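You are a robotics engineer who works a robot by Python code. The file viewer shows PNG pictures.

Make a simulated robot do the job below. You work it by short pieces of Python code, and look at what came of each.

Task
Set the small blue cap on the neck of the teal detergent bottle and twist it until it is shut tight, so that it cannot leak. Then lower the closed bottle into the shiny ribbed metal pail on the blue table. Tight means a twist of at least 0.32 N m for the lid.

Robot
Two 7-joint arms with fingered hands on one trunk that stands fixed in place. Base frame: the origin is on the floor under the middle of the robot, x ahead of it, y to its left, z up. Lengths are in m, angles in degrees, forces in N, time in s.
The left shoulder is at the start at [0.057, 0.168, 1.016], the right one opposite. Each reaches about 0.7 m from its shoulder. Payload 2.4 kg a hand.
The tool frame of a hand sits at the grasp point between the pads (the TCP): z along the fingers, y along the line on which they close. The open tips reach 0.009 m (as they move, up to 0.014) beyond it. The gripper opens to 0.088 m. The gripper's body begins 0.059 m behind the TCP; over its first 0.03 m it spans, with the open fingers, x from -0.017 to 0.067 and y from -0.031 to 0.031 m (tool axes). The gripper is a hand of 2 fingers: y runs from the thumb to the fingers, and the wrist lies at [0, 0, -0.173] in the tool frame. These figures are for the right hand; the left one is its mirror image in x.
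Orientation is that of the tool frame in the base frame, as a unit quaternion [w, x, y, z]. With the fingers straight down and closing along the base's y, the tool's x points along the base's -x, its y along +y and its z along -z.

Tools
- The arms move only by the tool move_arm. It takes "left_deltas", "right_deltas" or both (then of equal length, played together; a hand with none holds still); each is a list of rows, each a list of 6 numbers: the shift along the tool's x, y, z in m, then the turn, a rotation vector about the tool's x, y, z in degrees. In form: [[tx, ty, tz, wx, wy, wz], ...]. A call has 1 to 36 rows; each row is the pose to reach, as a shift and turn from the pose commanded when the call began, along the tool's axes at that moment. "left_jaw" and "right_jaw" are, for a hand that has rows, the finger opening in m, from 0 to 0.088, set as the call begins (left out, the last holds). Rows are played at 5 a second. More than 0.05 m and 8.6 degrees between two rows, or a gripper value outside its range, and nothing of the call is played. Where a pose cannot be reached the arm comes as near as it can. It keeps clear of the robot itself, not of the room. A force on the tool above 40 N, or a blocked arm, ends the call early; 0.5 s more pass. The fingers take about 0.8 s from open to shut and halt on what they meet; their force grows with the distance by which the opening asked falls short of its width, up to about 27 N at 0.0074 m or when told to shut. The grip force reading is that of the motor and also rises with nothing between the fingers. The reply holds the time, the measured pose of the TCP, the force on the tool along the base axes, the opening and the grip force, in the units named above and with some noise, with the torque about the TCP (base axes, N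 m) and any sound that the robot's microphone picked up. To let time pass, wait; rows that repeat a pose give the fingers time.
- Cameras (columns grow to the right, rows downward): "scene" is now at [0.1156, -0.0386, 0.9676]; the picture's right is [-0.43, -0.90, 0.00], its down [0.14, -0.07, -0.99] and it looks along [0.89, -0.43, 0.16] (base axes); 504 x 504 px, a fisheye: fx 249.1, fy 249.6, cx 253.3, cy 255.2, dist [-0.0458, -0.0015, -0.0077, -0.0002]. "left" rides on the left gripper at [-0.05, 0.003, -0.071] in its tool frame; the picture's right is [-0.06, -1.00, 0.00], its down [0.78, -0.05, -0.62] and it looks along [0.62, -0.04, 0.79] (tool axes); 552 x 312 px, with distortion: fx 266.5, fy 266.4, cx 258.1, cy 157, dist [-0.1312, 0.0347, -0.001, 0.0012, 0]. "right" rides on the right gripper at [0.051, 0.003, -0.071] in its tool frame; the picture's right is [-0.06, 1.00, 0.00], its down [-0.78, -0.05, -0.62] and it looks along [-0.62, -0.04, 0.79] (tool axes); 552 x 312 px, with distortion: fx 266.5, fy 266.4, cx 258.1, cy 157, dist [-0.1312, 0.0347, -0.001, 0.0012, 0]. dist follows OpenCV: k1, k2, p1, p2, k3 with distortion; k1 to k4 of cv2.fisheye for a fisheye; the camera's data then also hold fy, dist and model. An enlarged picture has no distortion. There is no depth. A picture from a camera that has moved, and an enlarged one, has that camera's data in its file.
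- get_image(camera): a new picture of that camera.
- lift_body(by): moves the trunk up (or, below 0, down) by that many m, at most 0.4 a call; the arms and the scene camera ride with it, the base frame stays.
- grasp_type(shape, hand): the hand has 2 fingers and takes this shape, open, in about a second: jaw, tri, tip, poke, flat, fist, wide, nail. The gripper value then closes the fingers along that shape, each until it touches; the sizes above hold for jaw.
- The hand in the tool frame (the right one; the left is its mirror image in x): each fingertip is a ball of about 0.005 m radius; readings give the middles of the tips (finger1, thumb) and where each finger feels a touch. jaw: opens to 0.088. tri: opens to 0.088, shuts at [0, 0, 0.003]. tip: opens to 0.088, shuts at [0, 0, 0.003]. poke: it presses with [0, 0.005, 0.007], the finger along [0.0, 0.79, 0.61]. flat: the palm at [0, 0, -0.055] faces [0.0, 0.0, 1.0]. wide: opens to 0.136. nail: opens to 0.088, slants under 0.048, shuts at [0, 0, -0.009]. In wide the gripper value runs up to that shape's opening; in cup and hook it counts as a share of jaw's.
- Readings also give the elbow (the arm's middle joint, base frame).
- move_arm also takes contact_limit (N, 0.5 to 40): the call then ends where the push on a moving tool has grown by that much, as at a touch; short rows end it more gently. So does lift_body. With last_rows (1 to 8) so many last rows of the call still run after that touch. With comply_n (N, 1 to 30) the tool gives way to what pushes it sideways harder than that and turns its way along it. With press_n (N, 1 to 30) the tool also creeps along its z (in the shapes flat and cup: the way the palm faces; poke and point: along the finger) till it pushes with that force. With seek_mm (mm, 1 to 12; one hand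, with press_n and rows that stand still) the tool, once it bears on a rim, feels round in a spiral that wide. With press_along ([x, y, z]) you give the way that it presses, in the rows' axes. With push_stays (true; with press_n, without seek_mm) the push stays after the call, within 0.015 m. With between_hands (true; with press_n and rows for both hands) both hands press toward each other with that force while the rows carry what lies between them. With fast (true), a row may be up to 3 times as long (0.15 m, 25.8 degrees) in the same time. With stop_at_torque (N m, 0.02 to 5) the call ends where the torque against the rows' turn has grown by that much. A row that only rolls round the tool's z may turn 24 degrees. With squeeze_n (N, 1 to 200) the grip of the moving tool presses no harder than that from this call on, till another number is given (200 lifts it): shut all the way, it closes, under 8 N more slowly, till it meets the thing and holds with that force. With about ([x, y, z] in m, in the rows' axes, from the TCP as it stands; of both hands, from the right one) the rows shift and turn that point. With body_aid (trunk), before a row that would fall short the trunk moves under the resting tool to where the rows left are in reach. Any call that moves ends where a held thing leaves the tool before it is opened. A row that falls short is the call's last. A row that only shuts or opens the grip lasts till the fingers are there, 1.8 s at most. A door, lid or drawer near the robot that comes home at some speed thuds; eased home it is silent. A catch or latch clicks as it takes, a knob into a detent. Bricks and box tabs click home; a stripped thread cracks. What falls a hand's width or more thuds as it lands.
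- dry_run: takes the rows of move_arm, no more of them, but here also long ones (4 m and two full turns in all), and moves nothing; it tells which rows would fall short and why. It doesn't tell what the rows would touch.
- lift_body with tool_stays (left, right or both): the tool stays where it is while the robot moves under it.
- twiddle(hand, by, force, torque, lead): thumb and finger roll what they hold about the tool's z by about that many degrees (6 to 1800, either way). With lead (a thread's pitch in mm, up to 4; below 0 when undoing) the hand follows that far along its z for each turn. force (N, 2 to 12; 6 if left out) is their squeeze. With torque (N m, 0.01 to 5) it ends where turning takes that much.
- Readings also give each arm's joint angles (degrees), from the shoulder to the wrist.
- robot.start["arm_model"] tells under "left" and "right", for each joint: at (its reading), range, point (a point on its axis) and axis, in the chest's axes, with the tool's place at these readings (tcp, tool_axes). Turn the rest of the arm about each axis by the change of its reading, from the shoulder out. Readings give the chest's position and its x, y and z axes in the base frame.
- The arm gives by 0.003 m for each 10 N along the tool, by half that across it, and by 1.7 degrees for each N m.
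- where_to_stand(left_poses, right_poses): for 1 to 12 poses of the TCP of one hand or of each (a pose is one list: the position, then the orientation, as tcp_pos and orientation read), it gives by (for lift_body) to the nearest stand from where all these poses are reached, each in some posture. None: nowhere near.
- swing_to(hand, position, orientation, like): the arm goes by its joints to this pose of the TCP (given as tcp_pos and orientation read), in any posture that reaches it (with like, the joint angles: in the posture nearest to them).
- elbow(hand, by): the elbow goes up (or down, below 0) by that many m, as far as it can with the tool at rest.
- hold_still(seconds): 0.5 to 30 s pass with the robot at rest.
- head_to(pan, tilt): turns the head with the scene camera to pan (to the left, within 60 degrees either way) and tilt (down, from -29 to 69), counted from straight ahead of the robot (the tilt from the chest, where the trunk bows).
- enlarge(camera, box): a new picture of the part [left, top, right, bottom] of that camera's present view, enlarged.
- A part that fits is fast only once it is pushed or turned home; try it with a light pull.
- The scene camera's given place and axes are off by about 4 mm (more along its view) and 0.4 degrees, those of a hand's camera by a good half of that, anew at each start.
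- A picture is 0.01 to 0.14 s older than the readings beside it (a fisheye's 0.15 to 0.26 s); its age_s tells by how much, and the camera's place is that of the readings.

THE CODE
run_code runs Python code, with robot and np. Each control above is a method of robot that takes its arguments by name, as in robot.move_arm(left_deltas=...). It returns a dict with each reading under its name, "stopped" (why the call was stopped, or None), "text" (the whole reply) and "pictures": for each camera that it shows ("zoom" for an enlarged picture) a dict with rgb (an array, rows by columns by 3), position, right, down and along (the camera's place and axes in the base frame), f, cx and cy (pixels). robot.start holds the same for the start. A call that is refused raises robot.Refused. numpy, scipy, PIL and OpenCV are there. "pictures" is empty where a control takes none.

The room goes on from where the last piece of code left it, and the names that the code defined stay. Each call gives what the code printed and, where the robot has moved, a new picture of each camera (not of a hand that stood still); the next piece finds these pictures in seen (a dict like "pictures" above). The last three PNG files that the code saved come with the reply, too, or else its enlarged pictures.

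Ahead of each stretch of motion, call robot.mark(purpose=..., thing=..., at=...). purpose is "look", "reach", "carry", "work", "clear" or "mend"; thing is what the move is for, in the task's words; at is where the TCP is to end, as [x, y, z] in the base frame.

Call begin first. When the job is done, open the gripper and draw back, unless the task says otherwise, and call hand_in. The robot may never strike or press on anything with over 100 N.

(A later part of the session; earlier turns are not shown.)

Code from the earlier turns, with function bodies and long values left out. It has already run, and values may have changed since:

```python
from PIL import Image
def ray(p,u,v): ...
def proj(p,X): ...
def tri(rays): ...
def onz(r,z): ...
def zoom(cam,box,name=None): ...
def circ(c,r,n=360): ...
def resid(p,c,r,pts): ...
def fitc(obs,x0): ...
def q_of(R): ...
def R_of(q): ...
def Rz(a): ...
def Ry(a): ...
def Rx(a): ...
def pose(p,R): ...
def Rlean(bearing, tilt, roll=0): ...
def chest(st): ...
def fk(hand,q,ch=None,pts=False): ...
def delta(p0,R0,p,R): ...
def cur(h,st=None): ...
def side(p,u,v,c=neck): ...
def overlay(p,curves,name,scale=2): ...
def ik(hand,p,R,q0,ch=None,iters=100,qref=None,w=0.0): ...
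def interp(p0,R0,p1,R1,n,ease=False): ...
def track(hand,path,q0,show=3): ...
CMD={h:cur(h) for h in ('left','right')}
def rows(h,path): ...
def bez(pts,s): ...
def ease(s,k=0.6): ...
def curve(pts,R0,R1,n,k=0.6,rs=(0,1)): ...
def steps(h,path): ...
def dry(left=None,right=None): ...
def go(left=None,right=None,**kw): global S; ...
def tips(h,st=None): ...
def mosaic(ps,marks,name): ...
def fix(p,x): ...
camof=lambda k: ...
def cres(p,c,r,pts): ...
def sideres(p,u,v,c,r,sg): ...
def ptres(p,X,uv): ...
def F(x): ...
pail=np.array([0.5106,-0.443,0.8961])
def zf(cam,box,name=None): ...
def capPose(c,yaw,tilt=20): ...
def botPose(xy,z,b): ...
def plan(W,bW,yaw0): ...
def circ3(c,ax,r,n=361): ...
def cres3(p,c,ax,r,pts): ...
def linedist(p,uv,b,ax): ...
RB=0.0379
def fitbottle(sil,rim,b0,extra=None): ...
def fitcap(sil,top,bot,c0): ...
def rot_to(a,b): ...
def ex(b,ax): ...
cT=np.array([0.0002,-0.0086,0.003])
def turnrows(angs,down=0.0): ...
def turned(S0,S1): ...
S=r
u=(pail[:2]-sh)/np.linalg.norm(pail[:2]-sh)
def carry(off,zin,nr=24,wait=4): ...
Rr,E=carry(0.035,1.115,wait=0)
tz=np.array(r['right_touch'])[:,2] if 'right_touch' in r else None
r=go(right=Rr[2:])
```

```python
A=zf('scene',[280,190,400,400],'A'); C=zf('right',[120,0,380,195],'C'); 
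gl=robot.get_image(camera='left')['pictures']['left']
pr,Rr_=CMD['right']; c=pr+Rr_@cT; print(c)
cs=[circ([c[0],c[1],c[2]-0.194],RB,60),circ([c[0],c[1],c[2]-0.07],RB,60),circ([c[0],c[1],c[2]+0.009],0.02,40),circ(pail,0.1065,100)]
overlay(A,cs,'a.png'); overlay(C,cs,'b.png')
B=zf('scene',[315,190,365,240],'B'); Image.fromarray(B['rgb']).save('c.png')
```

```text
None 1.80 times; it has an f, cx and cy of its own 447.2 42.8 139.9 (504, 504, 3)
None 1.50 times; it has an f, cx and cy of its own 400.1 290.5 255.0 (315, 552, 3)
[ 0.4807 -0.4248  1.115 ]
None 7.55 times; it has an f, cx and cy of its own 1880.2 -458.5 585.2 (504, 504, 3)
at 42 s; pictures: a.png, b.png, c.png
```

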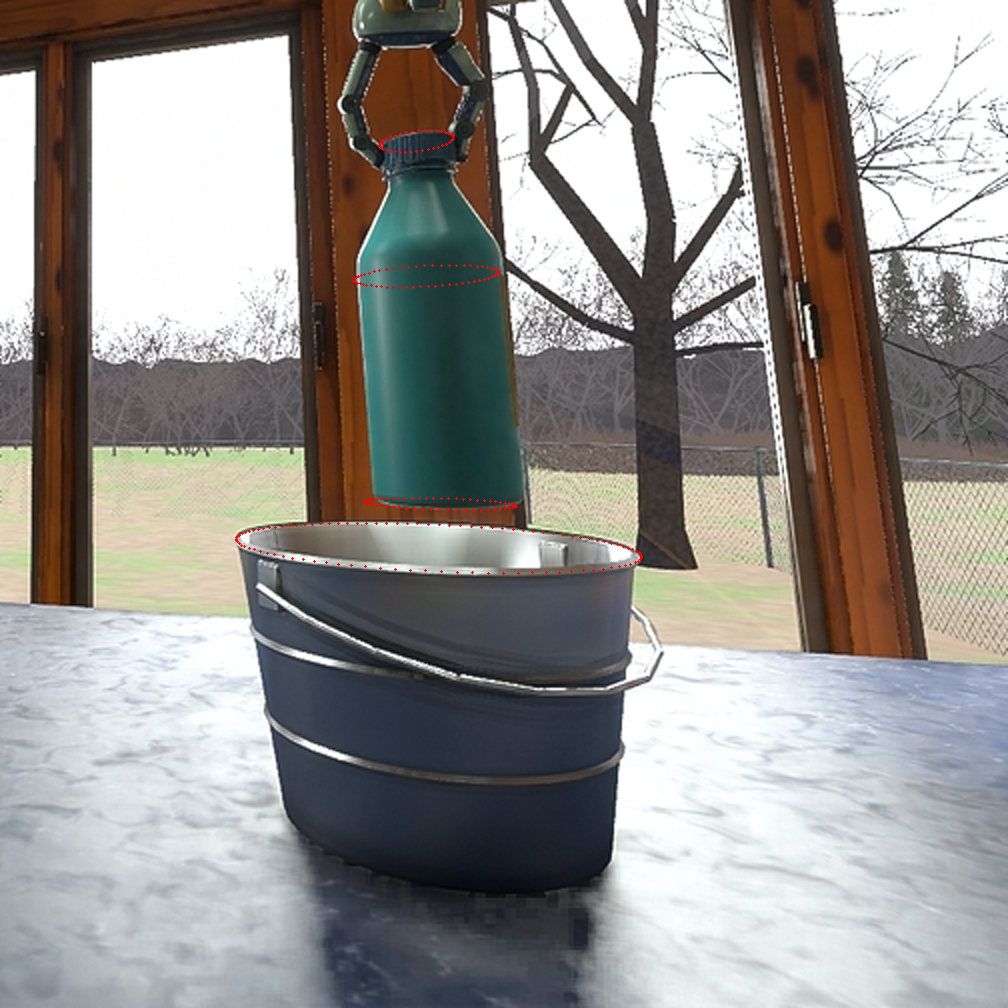

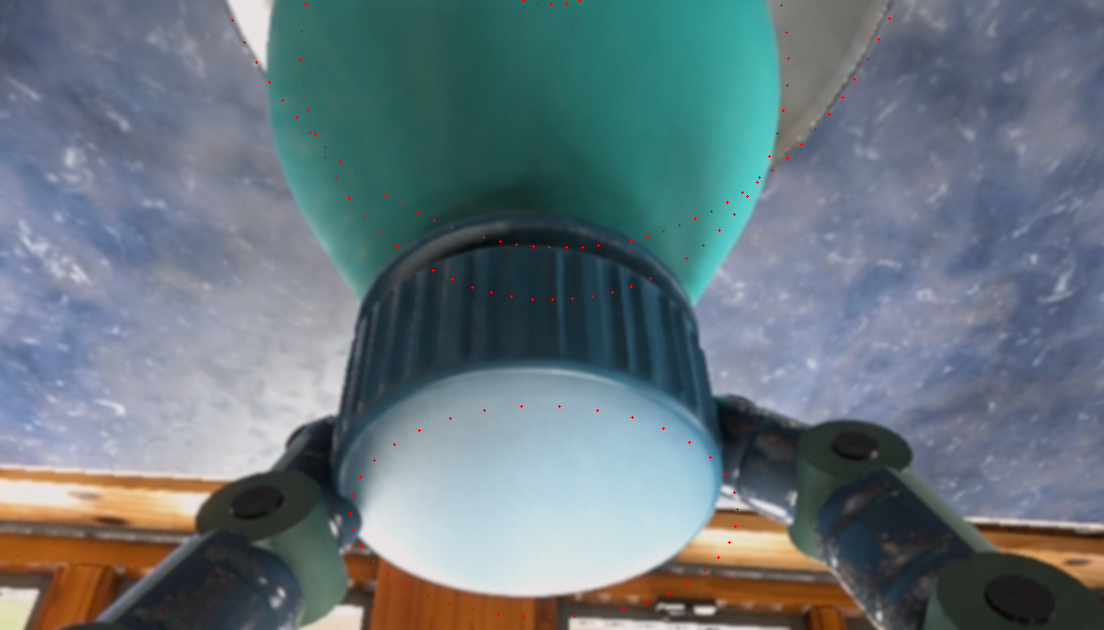

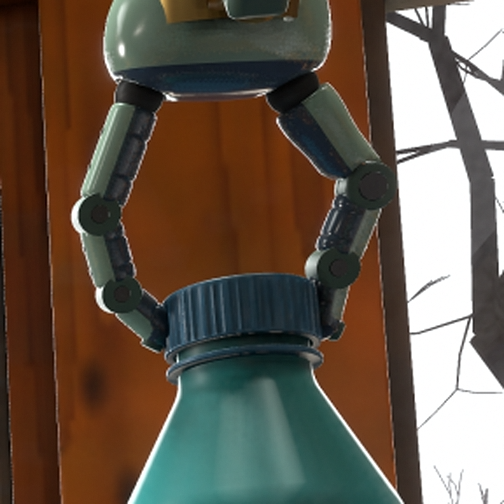

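```python
RE=CMD['right'][1]; Fin=np.array([*(pail[:2]-0.003*u),0.962])
down=[(c-RE@cT,RE) for c,_ in curve([E,E+[0.008*u[0],0.008*u[1],-0.05],Fin+[0,0,0.06],Fin],RE,RE,10,k=0.8)]
d=dry(right=down)
if 'fall short' not in d['text']:
    robot.mark(purpose='carry',thing='closed detergent bottle down into the metal pail',at=[float(x) for x in down[-1][0]-[0,0,0.015]])
    r=go(right=down); preS=r; preCMD=(CMD['right'][0].copy(),RE)
    if r['stopped'] is None and r['right_wrist_force'][2]<-2.5:
        p=CMD['right'][0]
        r=go(right=[(p-[0,0,dz],RE) for dz in np.arange(0.003,0.0241,0.003)],contact_limit=4)
A=zf('scene',[280,250,400,400],'A'); C=zf('right',[100,0,400,195],'C')
```

```text
R steps (np.float64(0.0214), np.float64(0.0))
every row is in reach
right fingertips at the last pose, as now bent (base frame): [[0.517, -0.423, 0.962], [0.494, -0.46, 0.963]]
clock: 45.5
left_tcp_pos: [0.4018, -0.0094, 0.8582]
left_orientation: [0.632, 0.302, 0.654, -0.284]
left_wrist_force: [0.8, -0.2, 0.2]
left_torque: [-0.02, -0.04, -0.01]
left_gripper_width: 0.0875
left_finger_force: 0.1
left_shape: jaw
left_fingertips: [[0.0004, 0.0483, 0.0023], [-0.0001, -0.0489, 0.0034]]
left_joint angles: [16.1, 28.3, -31.5, 128.1, -143.6, 27.8, -95.1]
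left_elbow: [0.1129, 0.2853, 0.779]
right_tcp_pos: [0.5088, -0.4353, 0.9642]
right_orientation: [0.151, 0.278, 0.948, -0.041]
right_wrist_force: [-0.4, -0.3, -4.7]
right_torque: [0.06, -0.01, -0.01]
right_gripper_width: 0.0296
right_finger_force: 27.2
right_shape: jaw
right_fingertips: [[0.0006, 0.0138, 0.003], [0.0002, -0.0284, 0.0022]]
right_touch: [[0.0007, 0.0118, 0.0028], [-0.0005, -0.0269, 0.0023]]
right_joint angles: [129.0, 55.5, -118.2, 58.2, 96.0, -81.1, -57.6]
right_elbow: [0.2105, -0.3748, 1.0955]
right joints allow a turn about the tool's z of: [230.0, -110.0]
trunk travel left (down, up): [-0.248, 0.602]
chest position: [0.0404, -0.0016, 1.0211]
chest axes: [[0.9885, 0.0002, -0.1509], [0.0, 1.0, 0.0013], [0.1509, -0.0013, 0.9885]]
head pan, tilt: [-25.7, -9.4]
clock: 47.6
left_tcp_pos: [0.4018, -0.0095, 0.8582]
left_orientation: [0.632, 0.302, 0.655, -0.284]
left_wrist_force: [0.6, 0.4, 0.3]
left_torque: [-0.02, -0.01, 0.02]
left_gripper_width: 0.0875
left_finger_force: 0.1
left_shape: jaw
left_fingertips: [[0.0004, 0.0483, 0.0023], [-0.0001, -0.0489, 0.0034]]
left_joint angles: [16.2, 28.3, -31.6, 128.0, -143.6, 27.8, -95.1]
left_elbow: [0.1136, 0.2836, 0.7814]
right_tcp_pos: [0.5093, -0.4353, 0.9511]
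right_orientation: [0.151, 0.278, 0.948, -0.041]
right_wrist_force: [0.4, 0.5, -1.6]
right_torque: [0.03, -0.03, 0.02]
right_gripper_width: 0.0298
right_finger_force: 27.0
right_shape: jaw
right_fingertips: [[0.0002, 0.0131, 0.0024], [0.0002, -0.0284, 0.0022]]
right_touch: [[0.0006, 0.011, 0.0031], [-0.0001, -0.0276, 0.0022]]
right_joint angles: [127.4, 56.5, -117.9, 59.8, 95.3, -79.6, -56.6]
right_elbow: [0.2113, -0.382, 1.0899]
right joints allow a turn about the tool's z of: [230.0, -110.0]
trunk travel left (down, up): [-0.25, 0.6]
chest position: [0.0402, -0.0014, 1.0211]
chest axes: [[0.9886, 0.0002, -0.1507], [0.0, 1.0, 0.0011], [0.1507, -0.0011, 0.9886]]
head pan, tilt: [-25.7, -9.4]
stopped in row 7 (right hand): the force on the tool changed by as much as was asked; the commanded pose now lies on the row's line, as far along as the tool got
None 2.42 times; it has an f, cx and cy of its own 601.6 -29.0 14.3 (504, 504, 3)
None 1.49 times; it has an f, cx and cy of its own 396.0 290.8 254.8 (315, 552, 3)
at 48 s; pictures: scene, right, 173_zoom.png, 174_zoom.png
```

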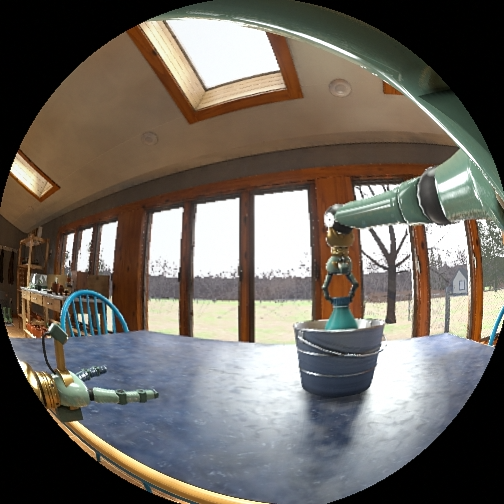

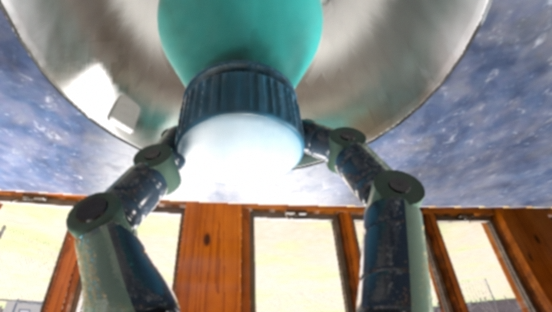

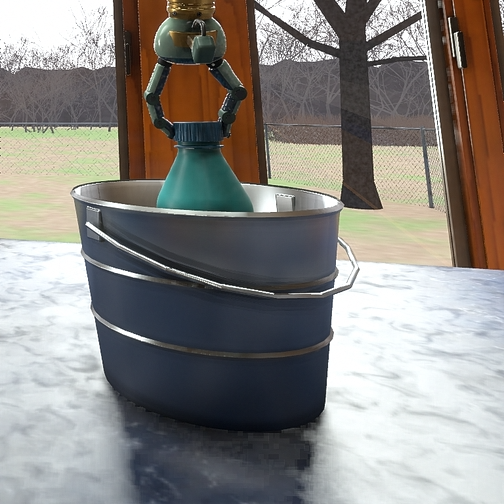

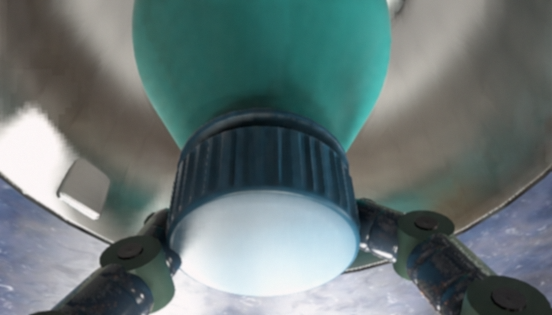

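```python
dz=preS['right_tcp_pos'][2]-S['right_tcp_pos'][2]
p=preCMD[0]-[0,0,dz]; CMD['right']=(p,RE)
p1=p-[0,0,0.001]; end=p+np.array([-0.09*u[0],-0.09*u[1],0.11])
path=[(p1,RE)]*3+curve([p1,p1+[-0.005*u[0],-0.005*u[1],0.06],end],RE,RE,8,k=0.8)
d=dry(right=path)
if 'fall short' not in d['text']:
    robot.mark(purpose='clear',thing='closed detergent bottle in the metal pail',at=[float(x) for x in end])
    r=go(right=path,right_jaw=0.08)
A=zf('scene',[280,270,400,400],'A'); B=zf('scene',[318,287,362,331],'B'); C=zf('right',[130,0,390,150],'C')
```

```text
R steps (np.float64(0.0259), np.float64(0.0))
every row is in reach
right fingertips at the last pose, as now bent (base frame): [[0.44, -0.377, 1.056], [0.417, -0.412, 1.057]]
clock: 50.2
left_tcp_pos: [0.4018, -0.0093, 0.8583]
left_orientation: [0.632, 0.303, 0.654, -0.284]
left_wrist_force: [-0.5, -0.7, -0.8]
left_torque: [0.0, 0.0, -0.01]
left_gripper_width: 0.0875
left_finger_force: 0.0
left_shape: jaw
left_fingertips: [[0.0004, 0.0483, 0.0023], [-0.0001, -0.0489, 0.0034]]
left_joint angles: [16.3, 28.3, -31.6, 128.0, -143.6, 27.9, -95.1]
left_elbow: [0.1146, 0.2826, 0.7773]
right_tcp_pos: [0.4344, -0.3864, 1.0591]
right_orientation: [0.152, 0.275, 0.949, -0.041]
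right_wrist_force: [-0.1, 0.1, 0.1]
right_torque: [0.03, -0.01, 0.03]
right_gripper_width: 0.0794
right_finger_force: 0.0
right_shape: jaw
right_fingertips: [[-0.0007, 0.0454, 0.0024], [0.0004, -0.0454, 0.0024]]
right_joint angles: [148.0, 63.0, -115.1, 81.0, 94.5, -100.1, -44.8]
right_elbow: [0.1603, -0.3965, 1.1193]
right joints allow a turn about the tool's z of: [210.0, -120.0]
trunk travel left (down, up): [-0.25, 0.6]
chest position: [0.0406, -0.0006, 1.0202]
chest axes: [[0.9886, 0.0001, -0.1505], [0.0, 1.0, 0.0009], [0.1505, -0.0009, 0.9886]]
head pan, tilt: [-25.7, -9.4]
None 2.68 times; it has an f, cx and cy of its own 668.5 -60.3 -40.1 (504, 504, 3)
None 7.55 times; it has an f, cx and cy of its own 1880.2 -462.2 -193.4 (504, 504, 3)
None 1.94 times; it has an f, cx and cy of its own 516.9 272.6 327.9 (315, 552, 3)
at 50 s; pictures: scene, right, 178_zoom.png, 179_zoom.png, 180_zoom.png
```

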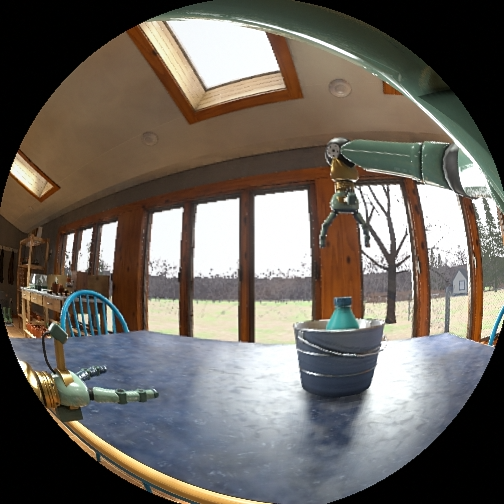

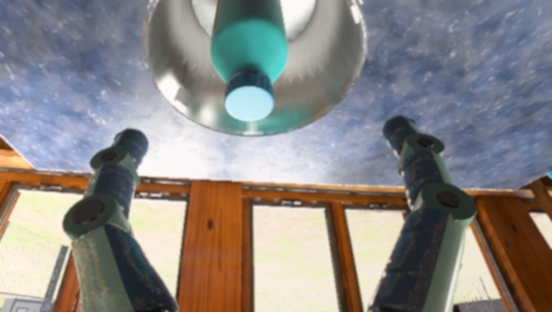

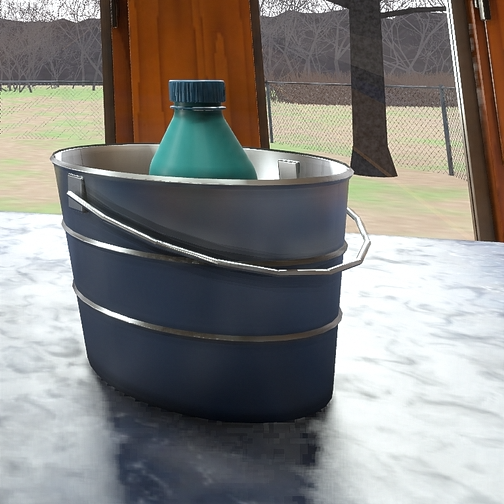

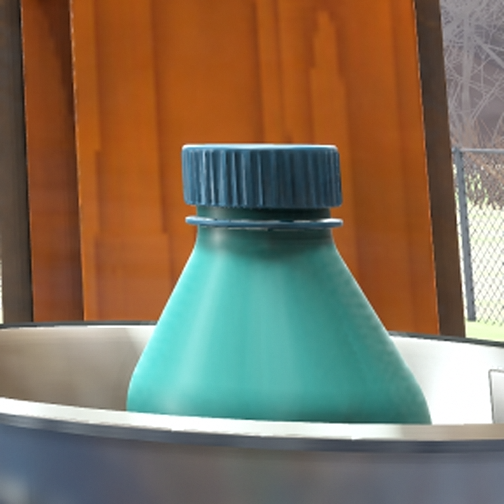

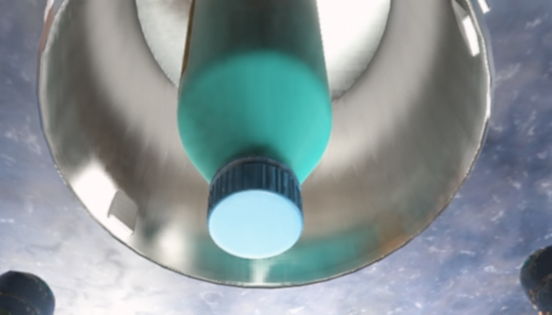

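Request:
hand_in()

```text
Handed in.
```

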